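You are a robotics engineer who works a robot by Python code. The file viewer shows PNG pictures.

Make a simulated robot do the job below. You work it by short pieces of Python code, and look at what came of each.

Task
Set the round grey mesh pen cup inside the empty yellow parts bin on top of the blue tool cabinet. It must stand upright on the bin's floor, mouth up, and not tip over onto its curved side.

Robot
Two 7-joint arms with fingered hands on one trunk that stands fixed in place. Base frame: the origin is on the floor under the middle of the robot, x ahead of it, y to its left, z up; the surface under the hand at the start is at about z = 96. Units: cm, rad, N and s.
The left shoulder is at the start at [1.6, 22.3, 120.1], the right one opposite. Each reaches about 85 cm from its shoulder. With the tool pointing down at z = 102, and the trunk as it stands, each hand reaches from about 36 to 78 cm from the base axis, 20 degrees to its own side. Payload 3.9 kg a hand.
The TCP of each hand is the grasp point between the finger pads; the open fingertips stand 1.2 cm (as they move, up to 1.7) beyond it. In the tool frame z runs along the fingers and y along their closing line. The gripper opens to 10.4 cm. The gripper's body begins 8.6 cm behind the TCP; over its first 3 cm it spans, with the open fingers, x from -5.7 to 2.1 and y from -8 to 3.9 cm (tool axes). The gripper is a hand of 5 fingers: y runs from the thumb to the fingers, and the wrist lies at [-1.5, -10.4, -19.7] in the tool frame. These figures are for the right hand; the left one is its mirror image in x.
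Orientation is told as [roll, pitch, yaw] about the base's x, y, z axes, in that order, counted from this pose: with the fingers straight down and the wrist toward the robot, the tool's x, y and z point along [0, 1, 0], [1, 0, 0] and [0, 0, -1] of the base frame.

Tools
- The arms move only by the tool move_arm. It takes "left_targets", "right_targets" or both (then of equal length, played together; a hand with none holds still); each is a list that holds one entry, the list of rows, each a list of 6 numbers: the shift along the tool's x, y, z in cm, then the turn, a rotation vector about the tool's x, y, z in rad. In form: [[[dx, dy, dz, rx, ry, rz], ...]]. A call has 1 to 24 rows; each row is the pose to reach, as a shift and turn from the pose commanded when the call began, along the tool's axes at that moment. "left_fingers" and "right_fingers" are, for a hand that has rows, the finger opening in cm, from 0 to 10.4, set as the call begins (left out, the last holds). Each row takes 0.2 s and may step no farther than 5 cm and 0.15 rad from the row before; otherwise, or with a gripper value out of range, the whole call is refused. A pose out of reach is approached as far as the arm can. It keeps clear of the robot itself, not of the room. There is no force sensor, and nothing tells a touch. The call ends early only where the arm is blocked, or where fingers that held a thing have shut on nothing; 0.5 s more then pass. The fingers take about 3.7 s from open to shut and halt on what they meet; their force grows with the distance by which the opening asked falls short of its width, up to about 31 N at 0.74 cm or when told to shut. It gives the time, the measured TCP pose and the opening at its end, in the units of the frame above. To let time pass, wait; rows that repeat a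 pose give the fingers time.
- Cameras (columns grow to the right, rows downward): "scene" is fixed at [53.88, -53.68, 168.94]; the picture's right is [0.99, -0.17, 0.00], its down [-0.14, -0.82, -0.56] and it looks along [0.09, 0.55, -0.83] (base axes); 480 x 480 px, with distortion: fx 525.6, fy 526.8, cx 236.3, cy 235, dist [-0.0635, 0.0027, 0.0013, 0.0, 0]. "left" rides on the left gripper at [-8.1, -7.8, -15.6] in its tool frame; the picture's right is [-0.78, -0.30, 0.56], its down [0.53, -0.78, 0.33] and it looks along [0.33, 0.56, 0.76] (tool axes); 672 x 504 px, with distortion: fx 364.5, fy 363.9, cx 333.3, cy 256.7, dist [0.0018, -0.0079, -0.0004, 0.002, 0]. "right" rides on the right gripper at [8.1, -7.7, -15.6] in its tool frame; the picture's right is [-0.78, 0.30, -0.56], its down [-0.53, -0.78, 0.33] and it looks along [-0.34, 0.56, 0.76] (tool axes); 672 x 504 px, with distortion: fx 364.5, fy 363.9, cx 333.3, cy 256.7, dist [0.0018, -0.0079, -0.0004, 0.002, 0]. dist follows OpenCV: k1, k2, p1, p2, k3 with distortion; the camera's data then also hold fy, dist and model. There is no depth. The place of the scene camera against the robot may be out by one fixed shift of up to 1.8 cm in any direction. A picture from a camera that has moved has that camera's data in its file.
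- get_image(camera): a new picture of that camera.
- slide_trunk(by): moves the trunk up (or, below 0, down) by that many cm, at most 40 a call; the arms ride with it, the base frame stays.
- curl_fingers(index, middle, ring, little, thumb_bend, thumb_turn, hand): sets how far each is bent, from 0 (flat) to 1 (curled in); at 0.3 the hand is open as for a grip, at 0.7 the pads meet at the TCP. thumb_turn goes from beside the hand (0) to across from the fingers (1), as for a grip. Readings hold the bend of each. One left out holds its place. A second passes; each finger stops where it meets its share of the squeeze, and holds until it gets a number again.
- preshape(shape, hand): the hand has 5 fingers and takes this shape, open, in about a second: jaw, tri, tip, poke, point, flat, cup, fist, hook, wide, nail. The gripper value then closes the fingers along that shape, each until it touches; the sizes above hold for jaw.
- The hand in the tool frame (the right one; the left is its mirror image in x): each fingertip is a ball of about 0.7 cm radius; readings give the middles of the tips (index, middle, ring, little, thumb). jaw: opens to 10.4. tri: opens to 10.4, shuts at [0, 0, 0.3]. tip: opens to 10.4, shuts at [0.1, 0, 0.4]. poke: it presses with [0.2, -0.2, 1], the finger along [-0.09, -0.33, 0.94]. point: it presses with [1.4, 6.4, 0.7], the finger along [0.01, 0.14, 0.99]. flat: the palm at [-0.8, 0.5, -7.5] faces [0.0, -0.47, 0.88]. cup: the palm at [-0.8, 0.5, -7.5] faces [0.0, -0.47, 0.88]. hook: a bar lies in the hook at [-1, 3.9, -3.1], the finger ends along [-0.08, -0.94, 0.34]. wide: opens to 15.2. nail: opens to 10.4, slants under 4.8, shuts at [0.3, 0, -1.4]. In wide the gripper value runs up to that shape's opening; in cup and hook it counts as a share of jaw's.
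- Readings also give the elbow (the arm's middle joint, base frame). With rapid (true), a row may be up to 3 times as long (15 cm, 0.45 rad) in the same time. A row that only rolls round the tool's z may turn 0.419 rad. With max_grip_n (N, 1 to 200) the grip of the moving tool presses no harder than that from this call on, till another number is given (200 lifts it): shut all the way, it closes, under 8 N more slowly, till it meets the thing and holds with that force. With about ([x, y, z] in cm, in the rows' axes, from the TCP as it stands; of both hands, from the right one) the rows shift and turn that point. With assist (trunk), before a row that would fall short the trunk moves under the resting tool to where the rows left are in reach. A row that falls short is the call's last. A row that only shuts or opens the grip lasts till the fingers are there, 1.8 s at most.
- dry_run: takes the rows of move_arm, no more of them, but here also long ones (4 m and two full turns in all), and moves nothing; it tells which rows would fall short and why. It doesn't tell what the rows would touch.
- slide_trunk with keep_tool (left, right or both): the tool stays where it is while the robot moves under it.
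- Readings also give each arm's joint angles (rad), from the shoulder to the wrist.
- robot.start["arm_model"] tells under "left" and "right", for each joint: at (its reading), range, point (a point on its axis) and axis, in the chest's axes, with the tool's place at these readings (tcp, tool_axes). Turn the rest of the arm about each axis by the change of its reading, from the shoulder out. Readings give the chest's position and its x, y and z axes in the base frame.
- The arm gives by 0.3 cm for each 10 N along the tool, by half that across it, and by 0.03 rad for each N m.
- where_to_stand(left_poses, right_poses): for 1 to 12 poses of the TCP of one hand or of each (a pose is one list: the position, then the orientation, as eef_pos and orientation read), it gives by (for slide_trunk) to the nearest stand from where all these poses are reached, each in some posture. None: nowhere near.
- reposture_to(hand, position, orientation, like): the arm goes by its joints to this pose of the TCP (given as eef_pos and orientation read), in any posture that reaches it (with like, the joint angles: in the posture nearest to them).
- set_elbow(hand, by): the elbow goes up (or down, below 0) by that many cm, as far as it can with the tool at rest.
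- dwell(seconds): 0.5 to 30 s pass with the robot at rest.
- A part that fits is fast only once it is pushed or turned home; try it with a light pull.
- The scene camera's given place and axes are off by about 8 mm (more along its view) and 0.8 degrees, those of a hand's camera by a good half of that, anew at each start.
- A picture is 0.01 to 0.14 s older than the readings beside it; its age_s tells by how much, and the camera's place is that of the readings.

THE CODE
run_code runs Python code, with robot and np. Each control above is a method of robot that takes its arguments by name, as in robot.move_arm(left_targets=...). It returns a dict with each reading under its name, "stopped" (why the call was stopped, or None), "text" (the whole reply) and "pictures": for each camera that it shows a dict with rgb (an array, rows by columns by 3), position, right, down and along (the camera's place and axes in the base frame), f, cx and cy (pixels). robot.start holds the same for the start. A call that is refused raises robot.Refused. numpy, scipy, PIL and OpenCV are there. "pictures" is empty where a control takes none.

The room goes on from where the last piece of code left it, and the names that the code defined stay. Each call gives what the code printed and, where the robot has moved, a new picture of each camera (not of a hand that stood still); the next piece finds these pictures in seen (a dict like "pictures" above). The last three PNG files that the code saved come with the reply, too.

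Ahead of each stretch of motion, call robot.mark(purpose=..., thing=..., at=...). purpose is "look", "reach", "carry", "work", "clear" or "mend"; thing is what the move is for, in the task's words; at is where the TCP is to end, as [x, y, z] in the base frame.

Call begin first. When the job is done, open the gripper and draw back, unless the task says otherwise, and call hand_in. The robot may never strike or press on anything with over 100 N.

Request:
begin()

```text
The code runs in /workdir/runs/start0.
t: 0.0
left_eef_pos: [55.19, 10.28, 120.11]
left_orientation: [0.0, 0.001, -0.002]
left_gripper_width: 10.36
left_shape: jaw
left_bend: [0.3, 0.3, 0.3, 0.3, 0.3, 0.97]
left_fingertips: [[-0.6, 5.79, 0.26], [1.06, 5.89, 0.36], [2.85, 6.06, 0.02], [4.3, 5.75, -1.92], [0.01, -5.89, 0.2]]
left_joint angles: [1.627, 0.394, -0.958, 1.522, 0.972, -1.836, 0.867]
left_elbow: [32.35, 33.47, 122.36]
right_eef_pos: [49.29, -37.58, 115.36]
right_orientation: [0.0, 0.002, 0.001]
right_gripper_width: 10.39
right_shape: jaw
right_bend: [0.3, 0.3, 0.3, 0.3, 0.3, 0.97]
right_fingertips: [[0.61, 5.76, 0.27], [-1.17, 5.9, 0.38], [-2.81, 5.96, 0.02], [-4.36, 5.71, -1.85], [0.02, -5.9, 0.18]]
right_joint angles: [1.454, 1.157, -0.89, 1.756, -1.866, 1.566, -2.646]
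right_elbow: [16.15, -51.6, 119.62]
trunk travel left (down, up): [-31.6, 7.6]
chest position: [-2.16, -0.23, 120.15]
chest axes: [[0.9997, -0.0004, -0.0237], [0.0004, 1.0, 0.0013], [0.0237, -0.0013, 0.9997]]
at 0 s; pictures: scene, right, left
```

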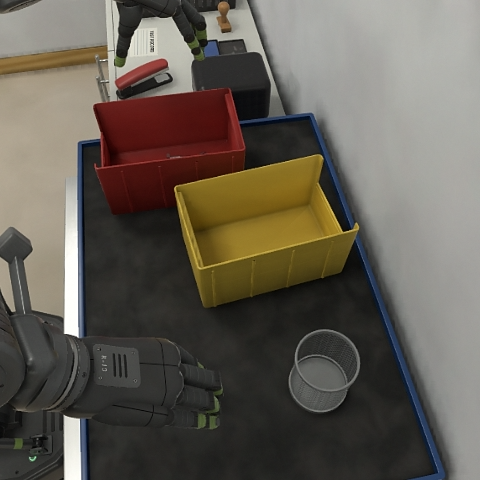

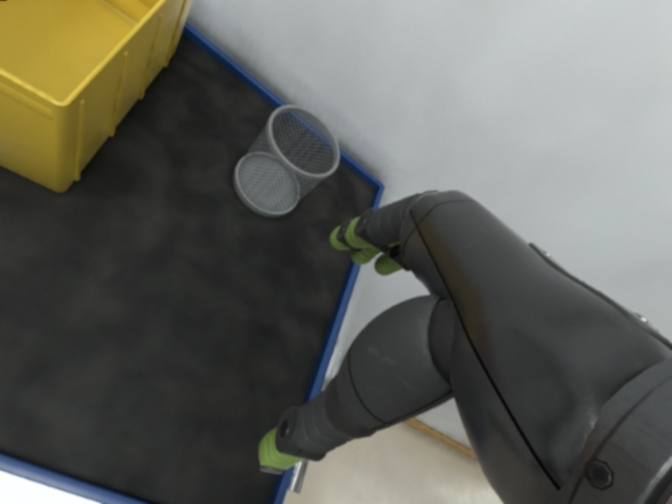

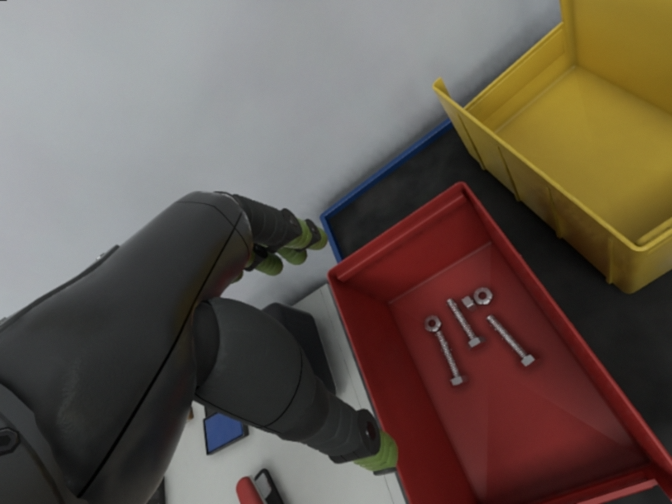

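```python
import cv2, json
from PIL import Image
S=robot.start
print(S.keys())
for k,p in S['pictures'].items():
    print(k,{a:(b if a!='rgb' else b.shape) for a,b in p.items()})
print(S['arm_model'])
for k,p in S['pictures'].items():
    im=Image.fromarray(p['rgb']); s=2 if k!='scene' else 3
    im.resize((im.width*s,im.height*s),Image.BICUBIC).save(k+'0.png')
```

```text
dict_keys(['stopped', 'text', 't', 'left_eef_pos', 'left_orientation', 'left_gripper_width', 'left_shape', 'left_bend', 'left_fingertips', 'left_joint angles', 'left_elbow', 'right_eef_pos', 'right_orientation', 'right_gripper_width', 'right_shape', 'right_bend', 'right_fingertips', 'right_joint angles', 'right_elbow', 'trunk travel left (down, up)', 'chest position', 'chest axes', 'pictures', 'arm_model'])
scene {'position': array([ 53.88, -53.68, 168.94]), 'right': array([ 0.9862, -0.1656,  0.    ]), 'down': array([-0.137 , -0.816 , -0.5616]), 'along': array([ 0.093 ,  0.5538, -0.8274]), 'f': 525.6, 'cx': 236.3, 'cy': 235.0, 'fy': 526.8, 'dist': array([-0.0635,  0.0027,  0.0013,  0.    ,  0.    ]), 'model': 'radial', 'age_s': 0.041, 'rgb': (480, 480, 3)}
right {'position': array([ 41.39, -29.58, 130.96]), 'right': array([ 0.2949, -0.7767,  0.5567]), 'down': array([-0.7782, -0.5333, -0.3317]), 'along': array([ 0.5544, -0.3353, -0.7617]), 'f': 364.5, 'cx': 333.3, 'cy': 256.7, 'fy': 363.9, 'dist': array([ 0.0018, -0.0079, -0.0004,  0.002 ,  0.    ]), 'model': 'radial', 'age_s': 0.039, 'rgb': (504, 672, 3)}
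left {'position': array([ 47.37,   2.15, 135.65]), 'right': array([-0.2976, -0.7751, -0.5573]), 'down': array([-0.7764,  0.5363, -0.3311]), 'along': array([ 0.5555,  0.3341, -0.7614]), 'f': 364.5, 'cx': 333.3, 'cy': 256.7, 'fy': 363.9, 'dist': array([ 0.0018, -0.0079, -0.0004,  0.002 ,  0.    ]), 'model': 'radial', 'age_s': 0.031, 'rgb': (504, 672, 3)}
{'left': {'at': [1.6263, 0.39497, -0.95853, 1.52245, 0.97197, -1.83609, 0.86743], 'range': [[-1.15192, 2.96706], [-0.40143, 2.56563], [-2.56563, 2.56563], [0.03491, 2.51327], [-2.86234, 2.86234], [-2.00713, 2.00713], [-3.00197, 3.00197]], 'point': [[3.82, 15.51, 0.04], [3.82, 22.46, 0.03], [12.87, 26.24, 0.54], [34.57, 33.56, 2.92], [39.54, 27.29, 8.72], [46.24, 12.17, 20.94], [49.65, 12.16, 16.63]], 'axis': [[0.0, -1.0, 0.0013], [-0.0569, 0.0013, 0.9984], [-0.9215, -0.3849, -0.0521], [0.2674, -0.5315, -0.8038], [-0.3259, 0.7351, -0.5945], [-0.5984, -0.6472, -0.4723], [-0.6208, 0.0019, 0.7839]], 'slides': [False, False, False, False, False, False, False], 'tcp': [57.15, 10.63, 1.48], 'tool_axes': [[0.0007, 1.0, -0.0019], [0.9997, -0.0007, 0.024], [0.024, -0.0019, -0.9997]]}, 'right': {'at': [1.45316, 1.15715, -0.89029, 1.75563, -1.86541, 1.56591, -2.64627], 'range': [[-1.15192, 2.96706], [-0.40143, 2.56563], [-2.56563, 2.56563], [0.03491, 2.51327], [-2.86234, 2.86234], [-2.00713, 2.00713], [-3.00197, 3.00197]], 'point': [[3.81, -15.2, 0.08], [3.81, -22.15, 0.09], [7.74, -31.15, -0.36], [18.45, -51.52, -0.31], [26.23, -48.6, 5.03], [40.48, -38.81, 16.16], [43.9, -38.82, 11.85]], 'axis': [[0.0, -1.0, 0.0013], [-0.1159, -0.0013, -0.9933], [0.3992, -0.9157, -0.0454], [-0.4823, -0.2518, 0.8391], [0.6931, 0.476, 0.5413], [-0.3726, 0.8794, -0.2964], [0.6205, -0.0014, -0.7842]], 'slides': [False, False, False, False, False, False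, False], 'tcp': [51.39, -37.35, -3.31], 'tool_axes': [[0.0002, 1.0, -0.0017], [0.9997, -0.0001, 0.0236], [0.0236, -0.0017, -0.9997]]}}
at 0 s; pictures: scene0.png, right0.png, left0.png
```

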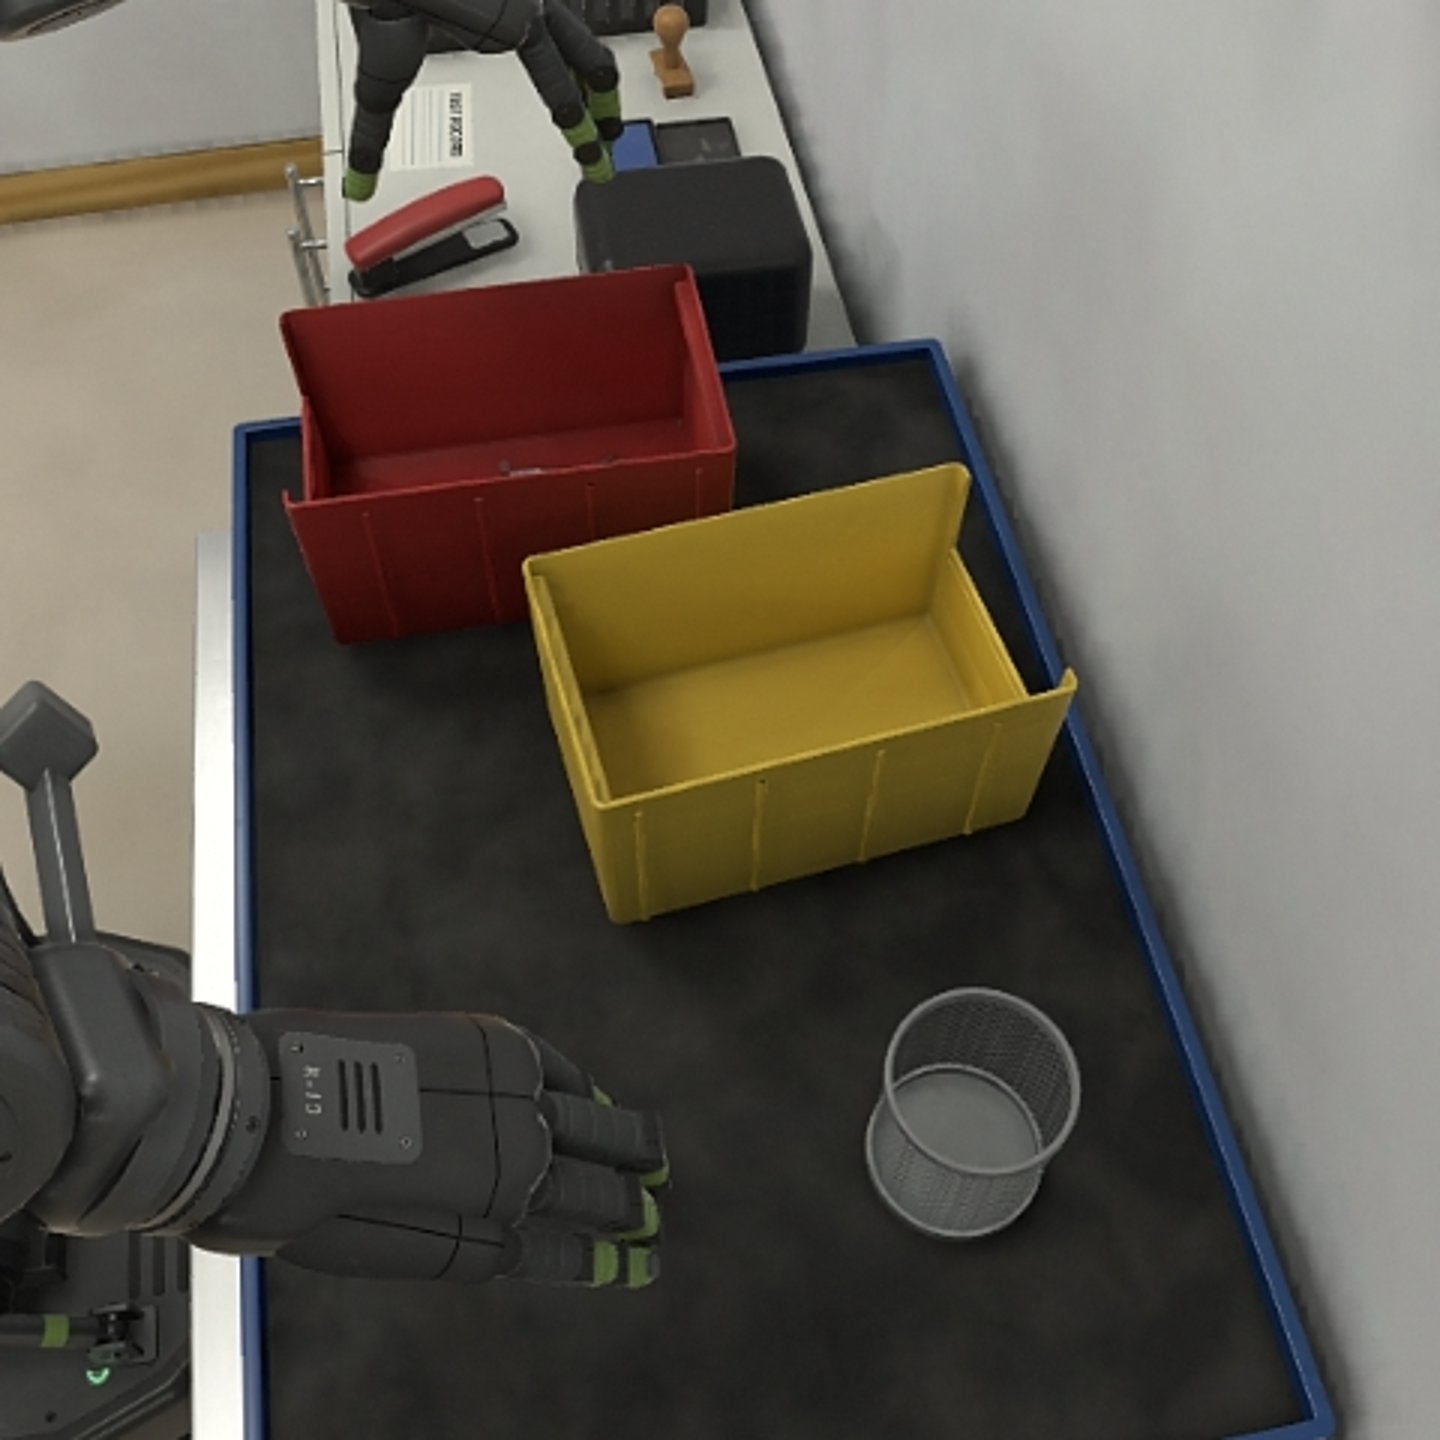

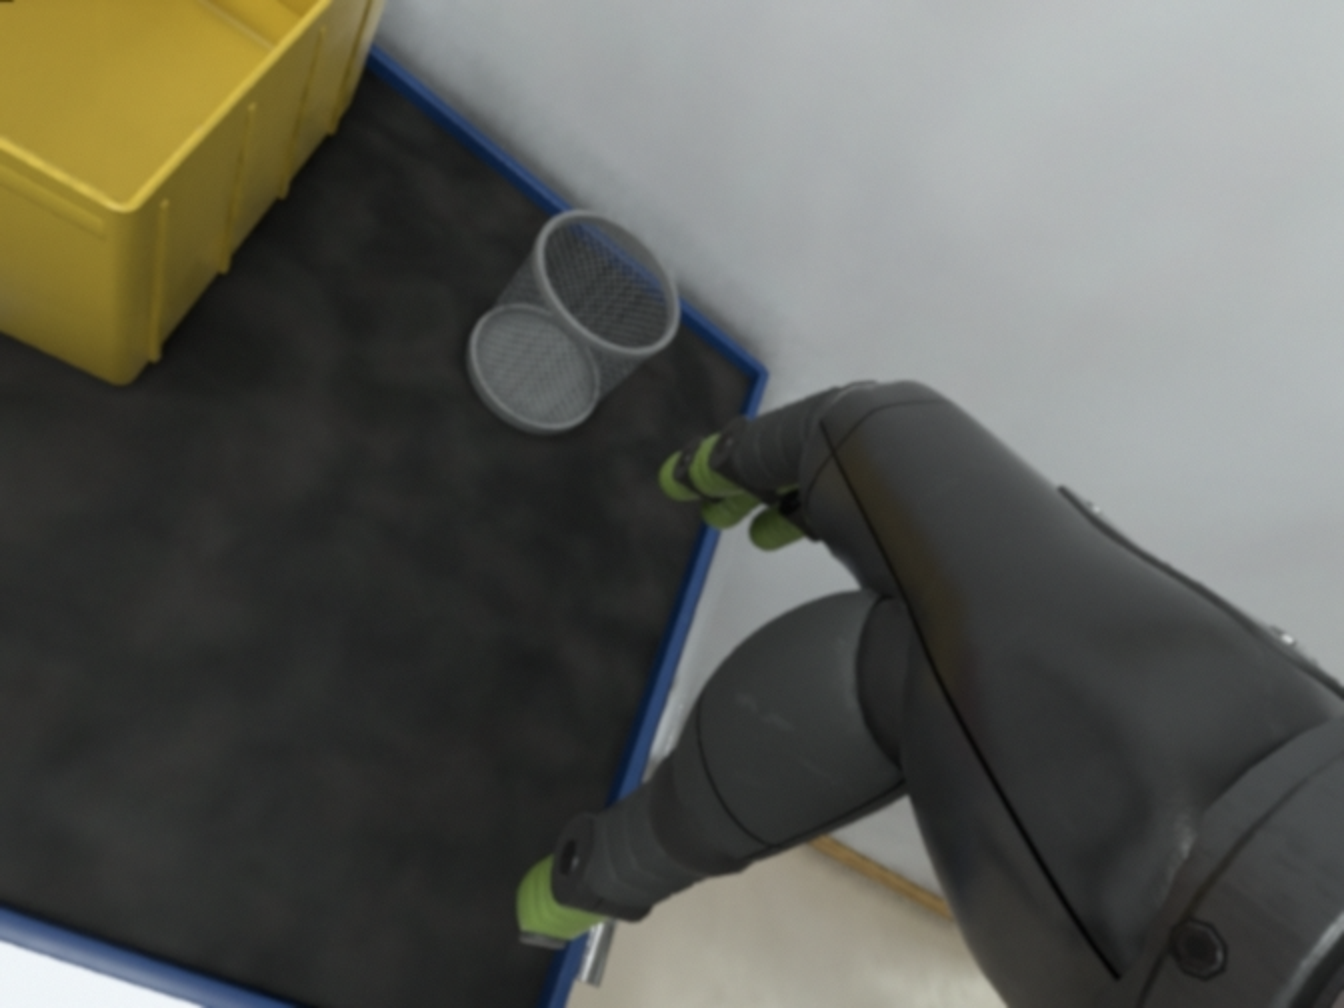

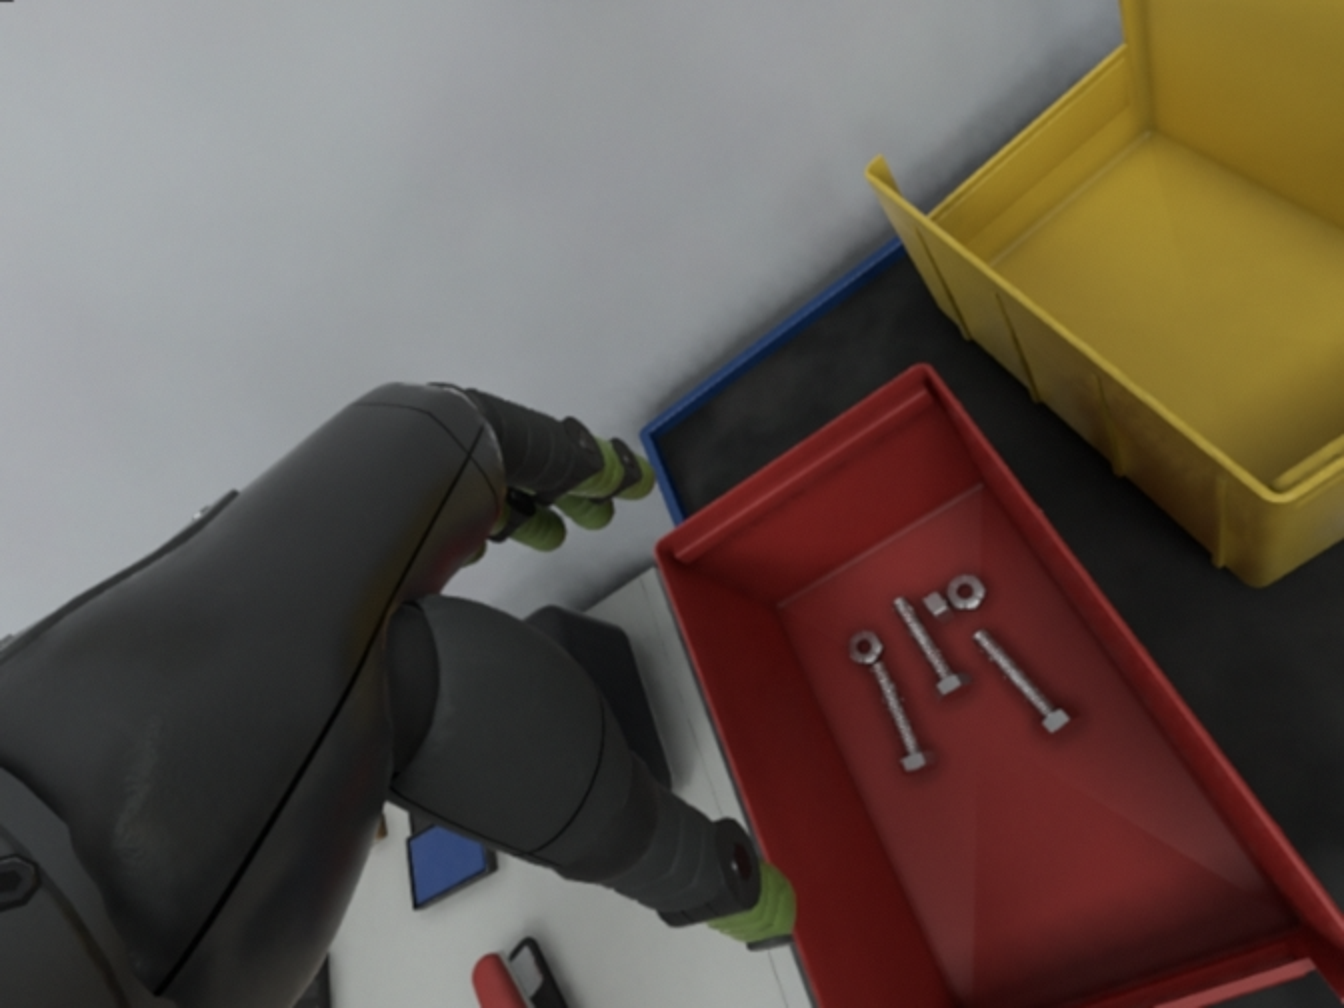

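```python
def K(p): return np.array([[p['f'],0,p['cx']],[0,p['fy'],p['cy']],[0,0,1.]])
def Rm(p): return np.array([p['right'],p['down'],p['along']])
def ray(p,uv,s=1):
    uv=(np.array(uv,float)+.5)/s-.5
    n=cv2.undistortPoints(uv.reshape(1,1,2),K(p),np.array(p['dist'])).ravel()
    d=Rm(p).T@np.array([n[0],n[1],1]); return np.array(p['position']),d/np.linalg.norm(d)
def onz(p,uv,z,s=1):
    o,d=ray(p,uv,s); return o+d*(z-o[2])/d[2]
def tri(*rs):
    A=np.zeros((3,3));b=np.zeros(3)
    for o,d in rs:
        M=np.eye(3)-np.outer(d,d);A+=M;b+=M@o
    x=np.linalg.solve(A,b)
    return x.round(2),[round(float(np.linalg.norm(np.cross(x-o,d))),2) for o,d in rs]
def proj(p,X):
    X=np.atleast_2d(X).astype(float); c=(X-p['position'])@Rm(p).T
    return cv2.projectPoints(c,np.zeros(3),np.zeros(3),K(p),np.array(p['dist']))[0].reshape(-1,2)
P=S['pictures'];sc,rc,lc=P['scene'],P['right'],P['left']
print('near-right top',tri(ray(sc,(602,806),3),ray(rc,(124,209),2)))
print('near-right bot',tri(ray(sc,(618,923),3),ray(rc,(122,384),2)))
print('near-left top',tri(ray(sc,(526,562),3),ray(lc,(1274,499),2)))
print('far-left top',tri(ray(sc,(962,465),3),ray(lc,(870,172),2)))
print('tray far left',tri(ray(sc,(936,342),3),ray(lc,(644,433),2)))
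print('tray far right',tri(ray(sc,(1330,1432),3),ray(rc,(766,373),2)))
print('cup top',tri(ray(sc,(981,1081),3),ray(rc,(607,283),2)))
print('cup bot',tri(ray(sc,(954,1150),3),ray(rc,(534,367),2)))
print('red far-right top',tri(ray(sc,(734,447),3),ray(lc,(923,367),2)))
print('red far-left top',tri(ray(sc,(690,266),3),ray(lc,(658,547),2)))
for n,p,uv,s in [('sc',sc,(250,300),1),]:
    pass
def crop(p,box,s,name):
    im=Image.fromarray(p['rgb']).crop(box); im.resize((im.width*s,im.height*s),Image.BICUBIC).save(name)
crop(sc,(275,315,375,425),9,'a.png'); crop(rc,(220,90,360,230),7,'b.png'); crop(sc,(165,145,370,315),6,'c.png')
```

```text
near-right top (array([ 54.89, -19.47, 110.22]), [0.64, 0.64])
near-right bot (array([ 54.98, -19.41,  99.3 ]), [0.46, 0.46])
near-left top (array([ 53.61,  -4.6 , 110.36]), [0.49, 0.49])
far-left top (array([ 75.32,  -2.23, 110.35]), [0.08, 0.08])
tray far left (array([ 80.19,  17.23, 100.1 ]), [0.06, 0.06])
tray far right (array([ 81.27, -47.23,  97.98]), [0.41, 0.41])
cup top (array([ 68.54, -32.74, 106.78]), [0.47, 0.47])
cup bot (array([ 68.49, -32.78,  98.51]), [0.39, 0.39])
red far-right top (array([ 64.35,   0.83, 110.58]), [0.12, 0.12])
red far-left top (array([ 64.09,  13.9 , 111.16]), [0.05, 0.05])
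at 0 s; pictures: a.png, b.png, c.png
```

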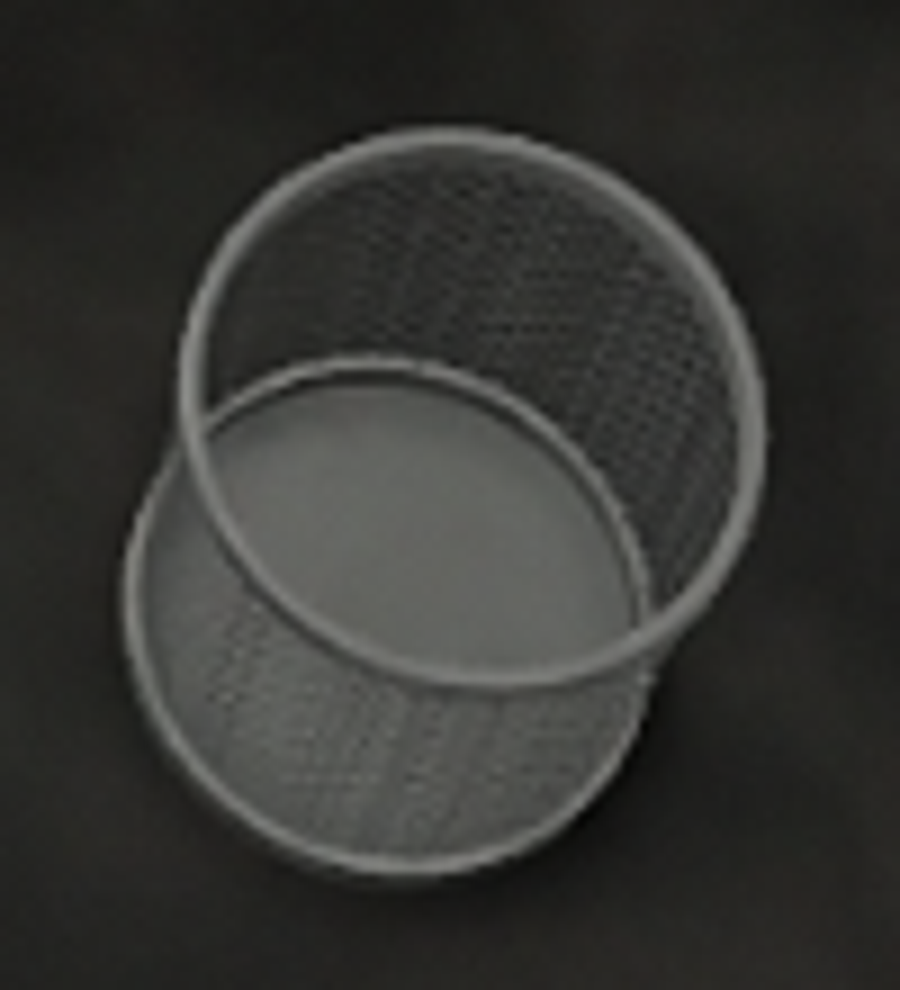

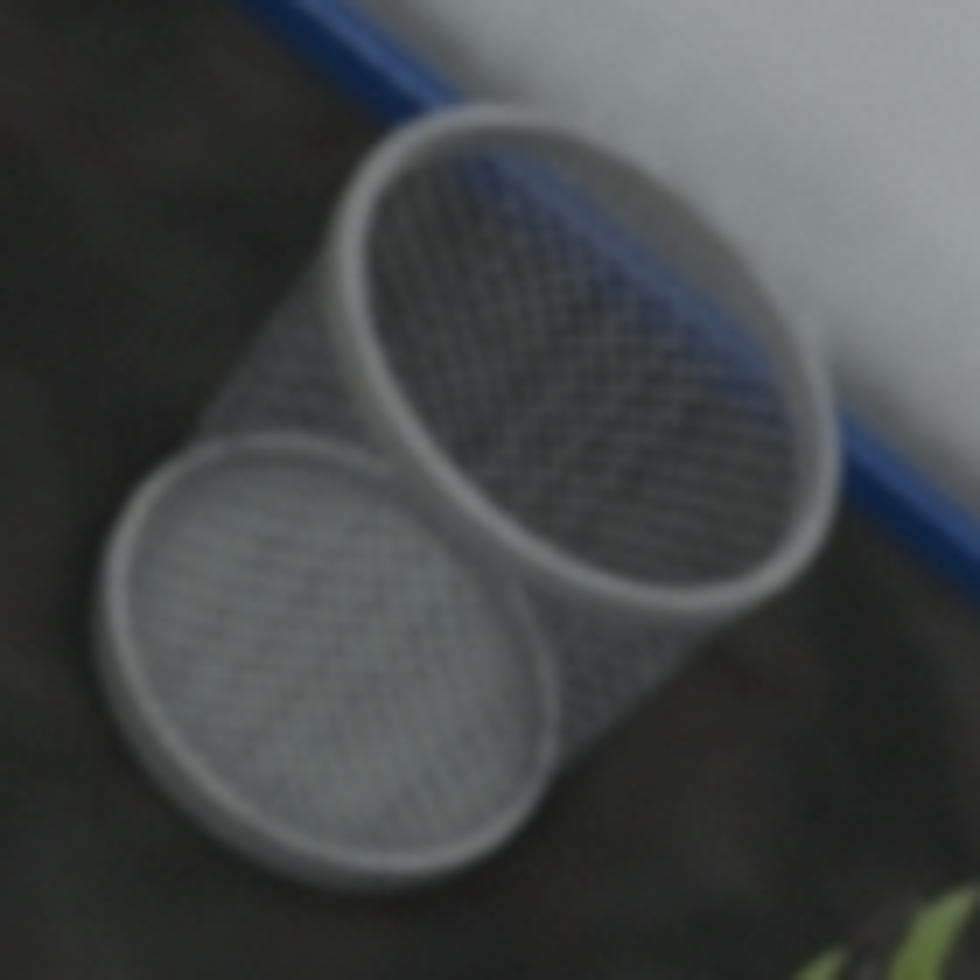

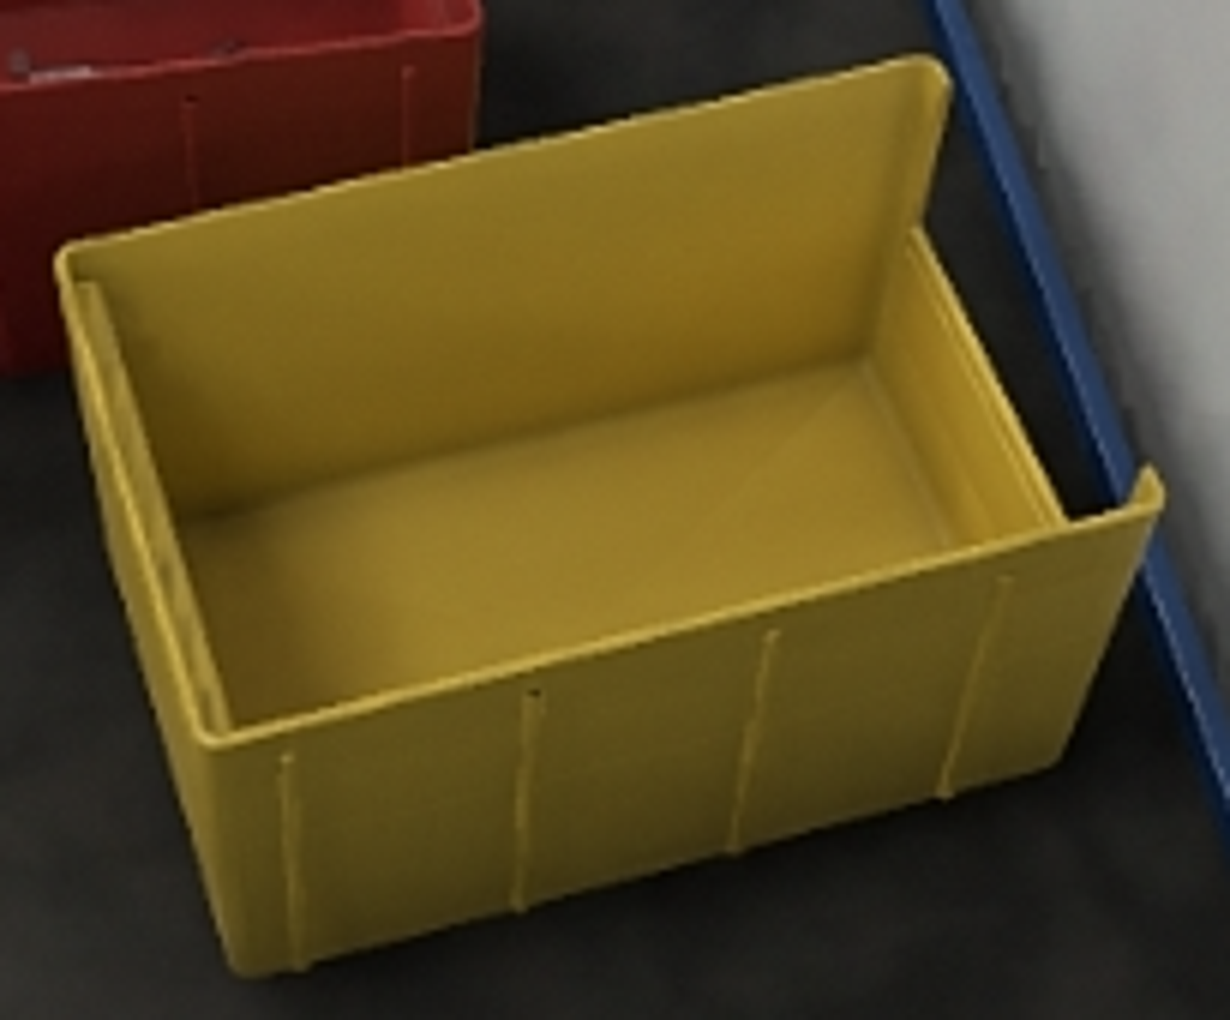

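```python
from scipy.spatial.transform import Rotation as Rot
from PIL import ImageDraw
R0=np.array([[0,1,0],[1,0,0],[0,0,-1.]]).T
def Rtool(o): return Rot.from_euler('xyz',o).as_matrix()@R0
def tips(r,h): return np.array(r[h+'_eef_pos'])+np.array(r[h+'_fingertips'])@Rtool(r[h+'_orientation']).T
def crop(p,box,s,name,pts=None,lines=None):
    im=Image.fromarray(p['rgb']).crop(box); im=im.resize((im.width*s,im.height*s),Image.BICUBIC)
    d=ImageDraw.Draw(im)
    f=lambda X:(proj(p,X)-box[:2]+.5)*s-.5
    if pts is not None:
        for u,v in f(pts): d.ellipse([u-3,v-3,u+3,v+3],outline=(255,0,255),width=2)
    for L in lines or []:
        d.line([tuple(x) for x in f(L)],fill=(0,255,255),width=1)
    im.save(name)
crop(sc,(100,0,220,80),9,'a.png',tips(S,'left'))
crop(sc,(160,340,240,440),9,'b.png',tips(S,'right'))
crop(rc,(230,190,430,490),4,'c.png',tips(S,'right'))
```

```text
at 0 s; pictures: a.png, b.png, c.png
```

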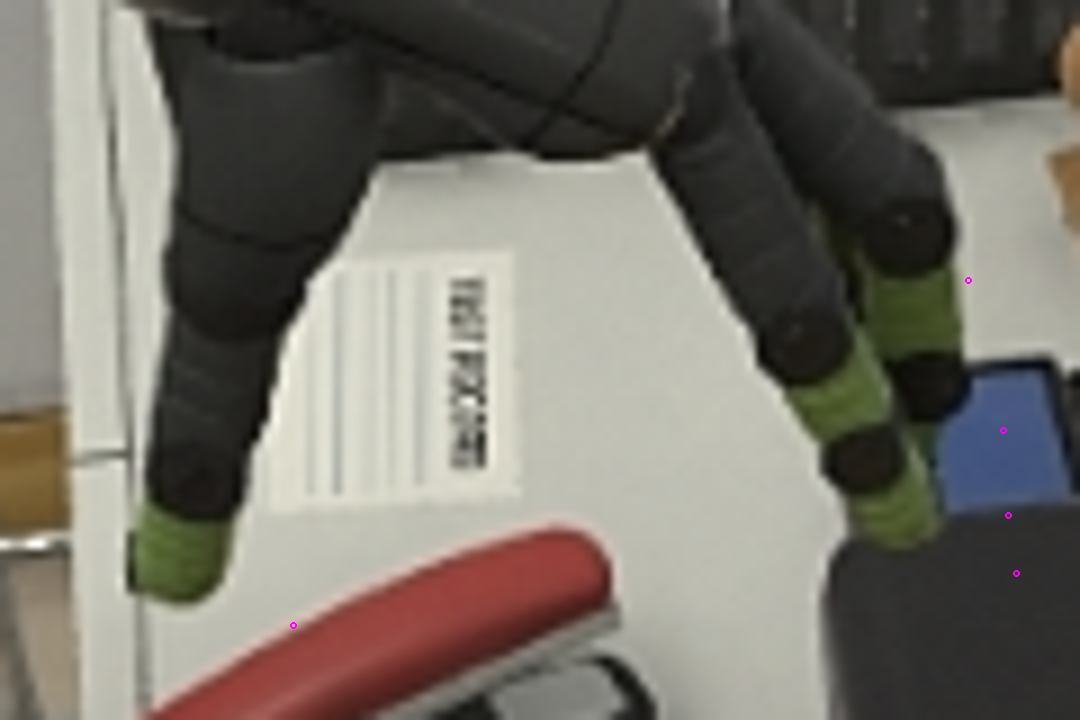

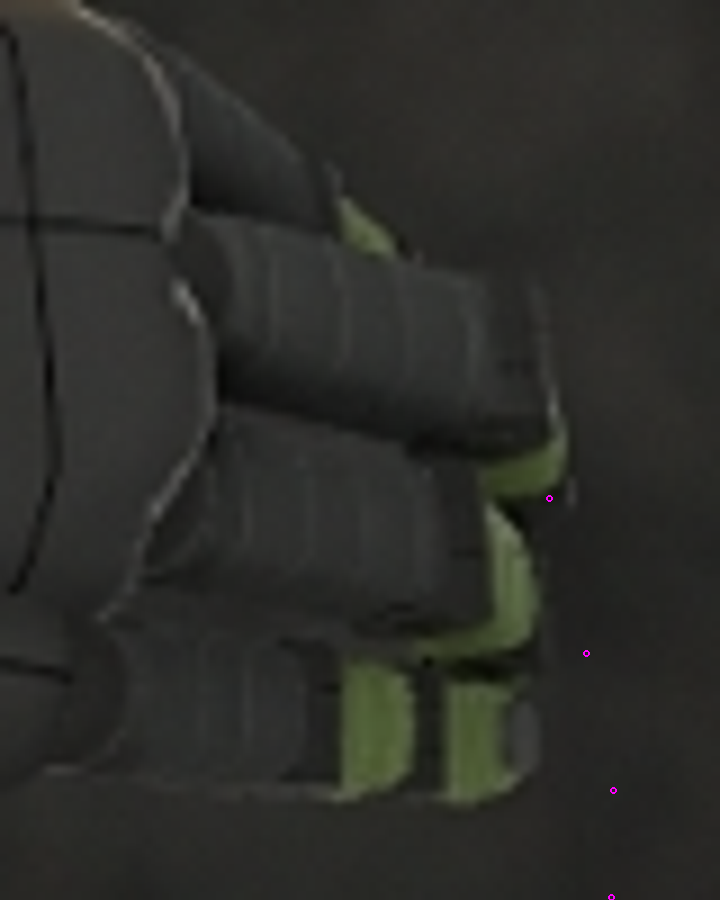

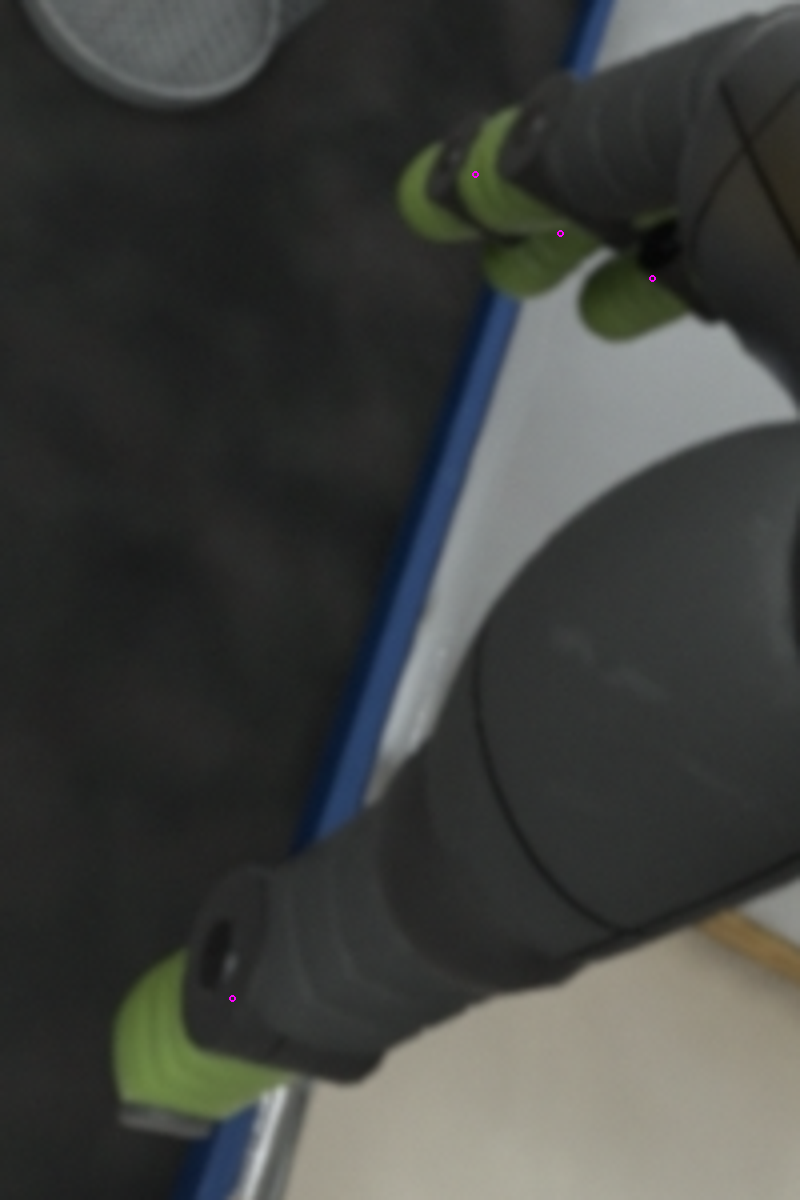

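```python
crop(lc,(230,190,430,490),4,'a.png',tips(S,'left'))
crop(lc,(420,0,672,310),4,'b.png')
crop(rc,(0,0,210,210),5,'c.png')
```

```text
at 0 s; pictures: a.png, b.png, c.png
```

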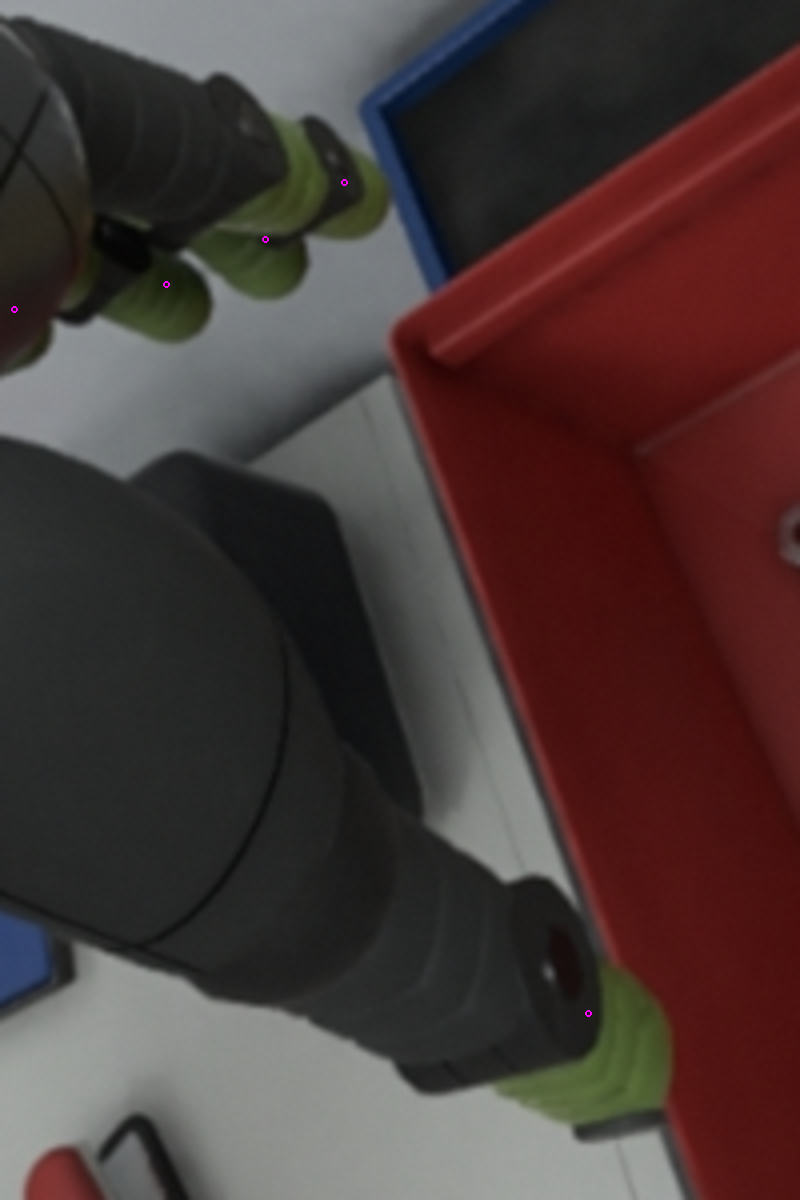

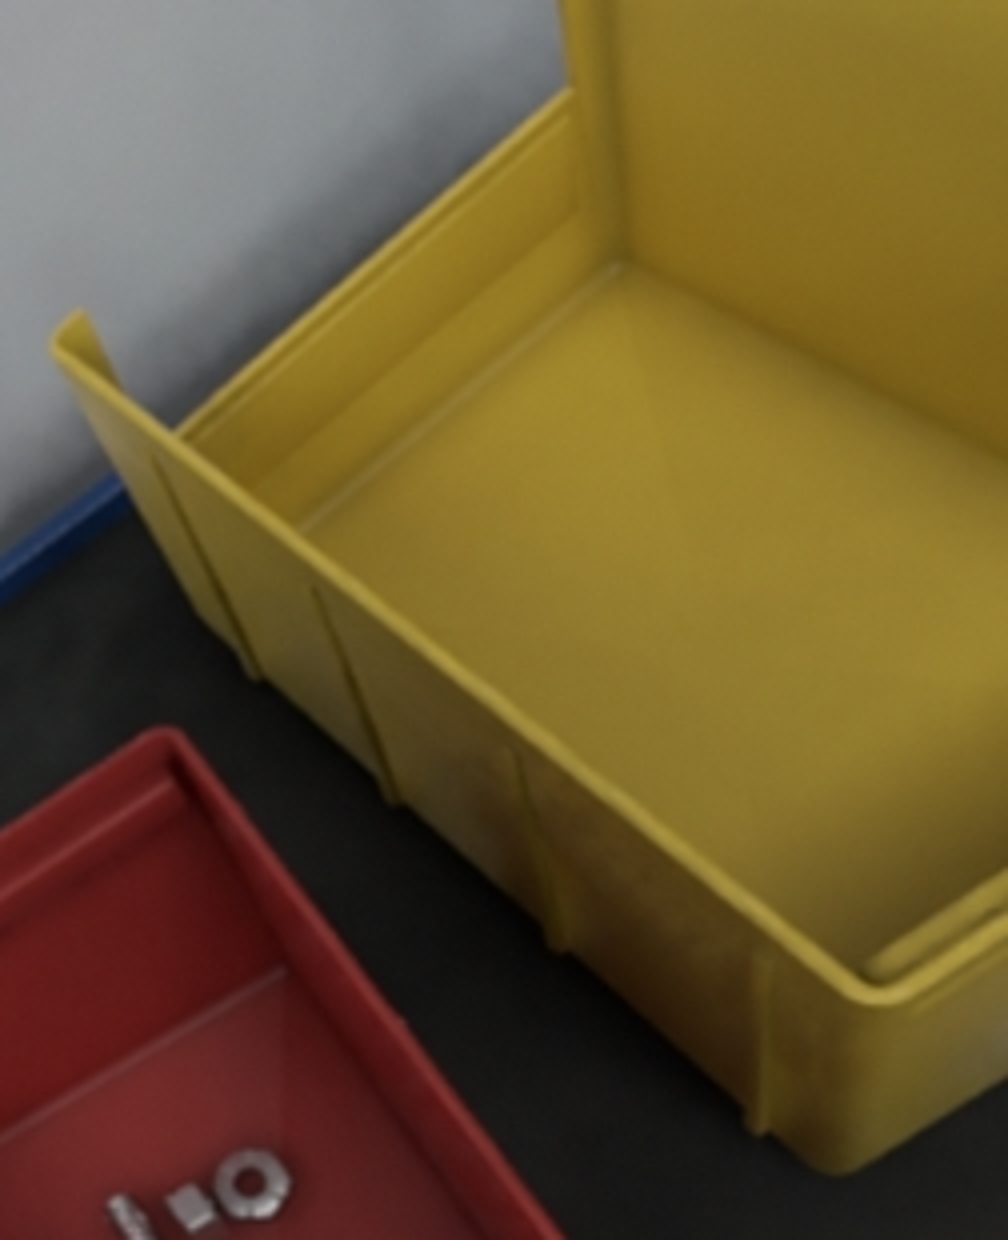

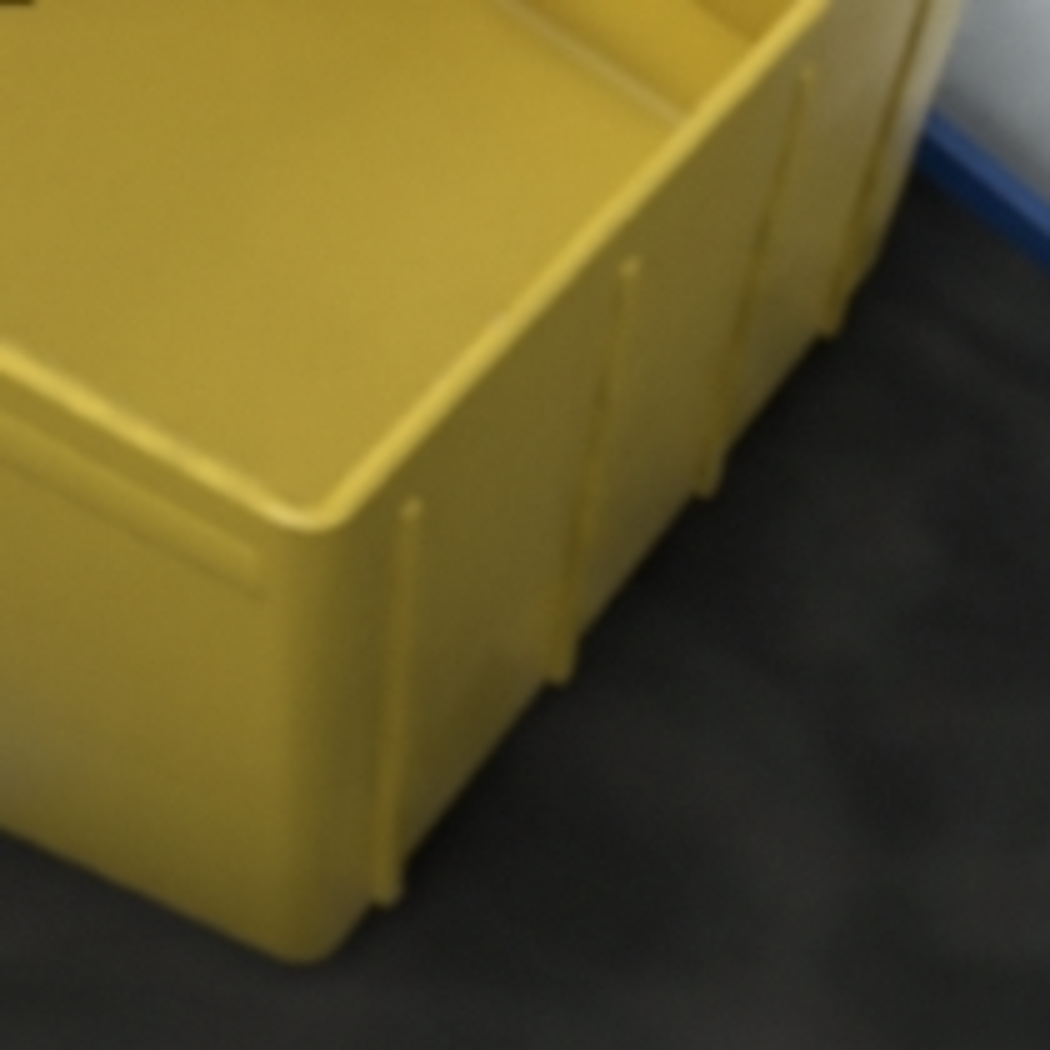

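```python
from scipy.optimize import least_squares
def px(uv,s,o=(0,0)): return (np.array(uv,float)+.5)/s-.5+np.array(o)
def adj(p,c):
    q=dict(p); R=Rm(p); U,_,Vt=np.linalg.svd(R); R=U@Vt
    q['position']=np.array(p['position'])+R.T@c[:3]
    R2=Rot.from_rotvec(c[3:]).as_matrix()@R
    q['right'],q['down'],q['along']=R2; return q
sB=lambda u,v:px((u,v),6,(165,145)); s3=lambda u,v:px((u,v),3)
rB=lambda u,v:px((u,v),5); h2=lambda u,v:px((u,v),2); lB=lambda u,v:px((u,v),4,(420,0))
# name: (z group, observations)
PT={
'nr':('top',[('s',sB(211,742)),('r',rB(312,521))]),
'nl':('top',[('s',sB(63,251)),('l',lB(872,997))]),
'fl':('top',[('s',sB(931,61)),('l',lB(60,345))]),
'fr':('top',[('s',sB(1157,503))]),
'rb1':('bot',[('s',sB(300,970)),('r',rB(388,906))]),
'rb2':('bot',[('s',sB(519,910)),('r',rB(560,684))]),
'rb3':('bot',[('s',sB(735,853)),('r',rB(707,497))]),
'rb4':('bot',[('s',sB(945,798)),('r',rB(831,337))]),
'rt1':('rib',[('s',sB(287,758)),('r',rB(411,505))]),
'rt2':('rib',[('s',sB(532,694)),('r',rB(630,263))]),
'rt3':('rib',[('s',sB(772,635)),('r',rB(807,70))]),
'rt4':('rib',[('s',sB(1007,579))]),
'tfl':('tray',[('s',s3(936,342)),('l',h2(644,433))]),
'tfr':('tray',[('s',s3(1330,1428)),('r',h2(764,373))]),
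'tnl':('tray',[('s',s3(238,428))]),
'redfr':('red',[('s',s3(734,447)),('l',lB(170,733))]),
'redfl':('red',[('s',s3(690,266)),('l',h2(659,547))]),
}
names=list(PT); zs=['top','bot','rib','tray','red','ct','cb']
cupobs={'s':{'ct':[px(u,9,(275,315)) for u in [(450,138),(187,395),(505,680),(757,430),(250,225),(650,212),(680,610),(280,603)]],
             'cb':[px(u,9,(275,315)) for u in [(370,362),(132,605),(405,866),(540,420),(230,795),(590,770),(620,520)]]},
        'r':{'ct':[px(u,7,(220,90)) for u in [(485,114),(349,255),(685,600),(829,455),(440,475),(560,567),(790,562),(390,157)]],
             'cb':[px(u,7,(220,90)) for u in [(275,442),(116,590),(385,862),(550,705),(165,475),(215,785),(500,820)]]}}
fo={'r':[(tips(S,'right')[i],px(u,4,(230,190))) for i,u in [(0,(444,197)),(1,(528,253)),(2,(622,297)),(4,(180,1045))]],
    'l':[(tips(S,'left')[i],px(u,4,(230,190))) for i,u in [(0,(344,194)),(1,(264,255)),(2,(170,299)),(4,(604,1047))]],
    's':[(tips(S,'left')[0],px((899,507),9,(100,0))),(tips(S,'left')[4],px((178,560),9,(100,0))),(tips(S,'right')[3],px((470,740),9,(160,340)))]}
base={'s':sc,'r':rc,'l':lc}; cidx={'s':0,'r':1,'l':2}
def unpack(x):
    cams={k:adj(base[k],x[6*cidx[k]:6*cidx[k]+6]) for k in base}
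    Z=dict(zip(zs,x[18:25])); cup=x[25:29]; dz=x[29]
    pts={n:np.array([*x[30+2*i:32+2*i],Z[PT[n][0]]]) for i,n in enumerate(names)}
    return cams,Z,cup,dz,pts
def res(x,zsig=1.5):
    cams,Z,cup,dz,pts=unpack(x); r=[]
    r+=list(x[0:3]/1.2)+list(x[3:6]/0.01)
    for i in (6,12): r+=list(x[i:i+3]/0.35)+list(x[i+3:i+6]/0.006)
    r+=[dz/0.2,(Z['bot']-96)/zsig,(Z['cb']-Z['bot']-0.7)/0.25]
    for n in names:
        for k,uv in PT[n][1]: r+=list((proj(cams[k],pts[n])[0]-uv)/0.8)
    for k in fo:
        for X,uv in fo[k]: r+=list((proj(cams[k],X-[0,0,dz])[0]-uv)/1.8)
    for k in cupobs:
        for j,g in enumerate(('ct','cb')):
            for uv in cupobs[k][g]:
                r.append((np.linalg.norm(onz(cams[k],uv,Z[g])[:2]-cup[:2])-cup[2+j])/0.08)
    a=pts['fr']-pts['nr'];b=pts['fl']-pts['nl'];c=pts['nl']-pts['nr']
    r+=list((a-b)[:2]/0.15)+[a@c/np.linalg.norm(a)/0.15]
    a=pts['tfl']-pts['tfr'];c=pts['tnl']-pts['tfl']; r.append(a@c/np.linalg.norm(a)/0.2)
    return np.array(r)
z0=dict(top=109,bot=97,rib=108,tray=98,red=109,ct=106,cb=98)
x0=np.r_[np.zeros(18),[z0[k] for k in zs],68.5,-33,4,4,0,np.concatenate([onz(sc,PT[n][1][0][1],z0[PT[n][0]])[:2] for n in names])]
np.set_printoptions(precision=2,suppress=True,linewidth=150)
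for zsig in (5,0.5):
    f=least_squares(res,x0,args=(zsig,),x_scale='jac'); cams,Z,cup,dz,pts=unpack(f.x)
    sd=np.sqrt(np.diag(np.linalg.inv(f.jac.T@f.jac)))
    print('cost',f.cost,len(f.fun)-len(x0)); print(f.x[:18].reshape(3,6)*[1,1,1,57,57,57]); print({k:round(v,2) for k,v in Z.items()},cup,dz); print('sd',sd[18:30])
    for n in names: print(n,pts[n],end='; ')
    print()
```

```text
cost 11.581723409378963 75
[[ 1.2   1.28 -0.53  0.13 -0.51 -0.25]
 [ 0.41 -0.34  0.23  0.02 -0.25  0.1 ]
 [-0.09 -0.23  0.28  0.07 -0.1  -0.17]]
{'top': np.float64(108.27), 'bot': np.float64(96.61), 'rib': np.float64(107.28), 'tray': np.float64(96.55), 'red': np.float64(108.12), 'ct': np.float64(105.67), 'cb': np.float64(97.03)} [ 70.48 -33.77   3.96   3.96] 0.018920061143804186
sd [0.22 0.35 0.26 0.36 0.25 0.25 0.31 0.16 0.09 0.03 0.03 0.16]
nr [ 56.49 -19.51 108.27]; nl [ 54.88  -5.03 108.27]; fl [ 77.59  -2.56 108.27]; fr [ 79.2  -16.97 108.27]; rb1 [ 58.13 -19.62  96.61]; rb2 [ 63.94 -18.95  96.61]; rb3 [ 69.78 -18.3   96.61]; rb4 [ 75.59 -17.63  96.61]; rt1 [ 58.17 -19.62 107.28]; rt2 [ 63.92 -18.95 107.28]; rt3 [ 69.68 -18.3  107.28]; rt4 [ 75.46 -17.76 107.28]; tfl [83.44 18.59 96.55]; tfr [ 83.43 -48.64  96.55]; tnl [38.02 18.58 96.55]; redfr [ 66.33   0.72 108.12]; redfl [ 66.34  15.22 108.12]; 
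cost 12.075812911573294 75
[[ 1.18  1.26 -0.55  0.18 -0.55 -0.24]
 [ 0.4  -0.34  0.26  0.06 -0.22  0.15]
 [-0.06 -0.22  0.32  0.09 -0.08 -0.17]]
{'top': np.float64(108.18), 'bot': np.float64(96.41), 'rib': np.float64(107.16), 'tray': np.float64(96.39), 'red': np.float64(108.03), 'ct': np.float64(105.55), 'cb': np.float64(96.88)} [ 70.54 -33.77   3.97   3.97] 0.0574063245882602
sd [0.2  0.29 0.23 0.33 0.24 0.21 0.26 0.16 0.09 0.03 0.03 0.15]
nr [ 56.5  -19.5  108.18]; nl [ 54.9   -5.03 108.18]; fl [ 77.64  -2.55 108.18]; fr [ 79.25 -16.95 108.18]; rb1 [ 58.17 -19.58  96.41]; rb2 [ 64.   -18.91  96.41]; rb3 [ 69.85 -18.26  96.41]; rb4 [ 75.68 -17.58  96.41]; rt1 [ 58.2  -19.6  107.16]; rt2 [ 63.95 -18.92 107.16]; rt3 [ 69.72 -18.27 107.16]; rt4 [ 75.52 -17.73 107.16]; tfl [83.53 18.66 96.39]; tfr [ 83.52 -48.69  96.39]; tnl [38.02 18.65 96.39]; redfr [ 66.36   0.73 108.03]; redfl [ 66.37  15.26 108.03];
at 0 s; pictures: none, as the robot has not moved
```

```python
Rl=Rtool(S['left_orientation']);pl=np.array(S['left_eef_pos'])
for n,a,b in [('DIP',(862,462),(338,160)),('PIP',(803,345),(255,125)),('thIP',(197,478),(560,965))]:
    X,e=tri(ray(cams['s'],px(a,9,(100,0))),ray(cams['l'],px(b,4,(230,190)))); print(n,Rl.T@(X-pl),e)
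cmd_p=np.array(S['right_eef_pos']);cmd_R=Rtool(S['right_orientation'])
def rows(poses,p0=None,R=None):
    p0=cmd_p if p0 is None else p0; R=cmd_R if R is None else R
    return [[*map(float,R.T@(np.array(p)-p0)),*map(float,Rot.from_matrix(R.T@Rtool(o)).as_rotvec())] for p,o in poses]
for yaw in (0,):
    W=[([70.5,-33.5,110],[0,0,yaw]),([70.5,-33.5,104.5],[0,0,yaw]),([70,-33.3,110],[0,0,yaw]),([68,-31,119],[0,0,.03]),([67,-10.3,119.5],[0,0,.11]),([67,-10.3,104.8],[0,0,.11]),([67,-10.3,116],[0,0,.11]),([55,-25,120],[0,0,0])]
    print(robot.dry_run(right_targets=[rows(W)])['text'])
```

```text
DIP [-1.31  5.26 -0.99] [0.04, 0.04]
PIP [-1.53  4.43 -3.4 ] [0.01, 0.01]
thIP [-0.83 -5.28 -1.64] [0.02, 0.02]
every row is in reach
right fingertips at the last pose, as now bent (base frame): [[60.7, -24.4, 119.9], [60.8, -26.1, 119.8], [60.8, -27.8, 120.2], [60.6, -29.3, 122.1], [49.0, -25.0, 120.0]]
at 0 s; pictures: scene
```

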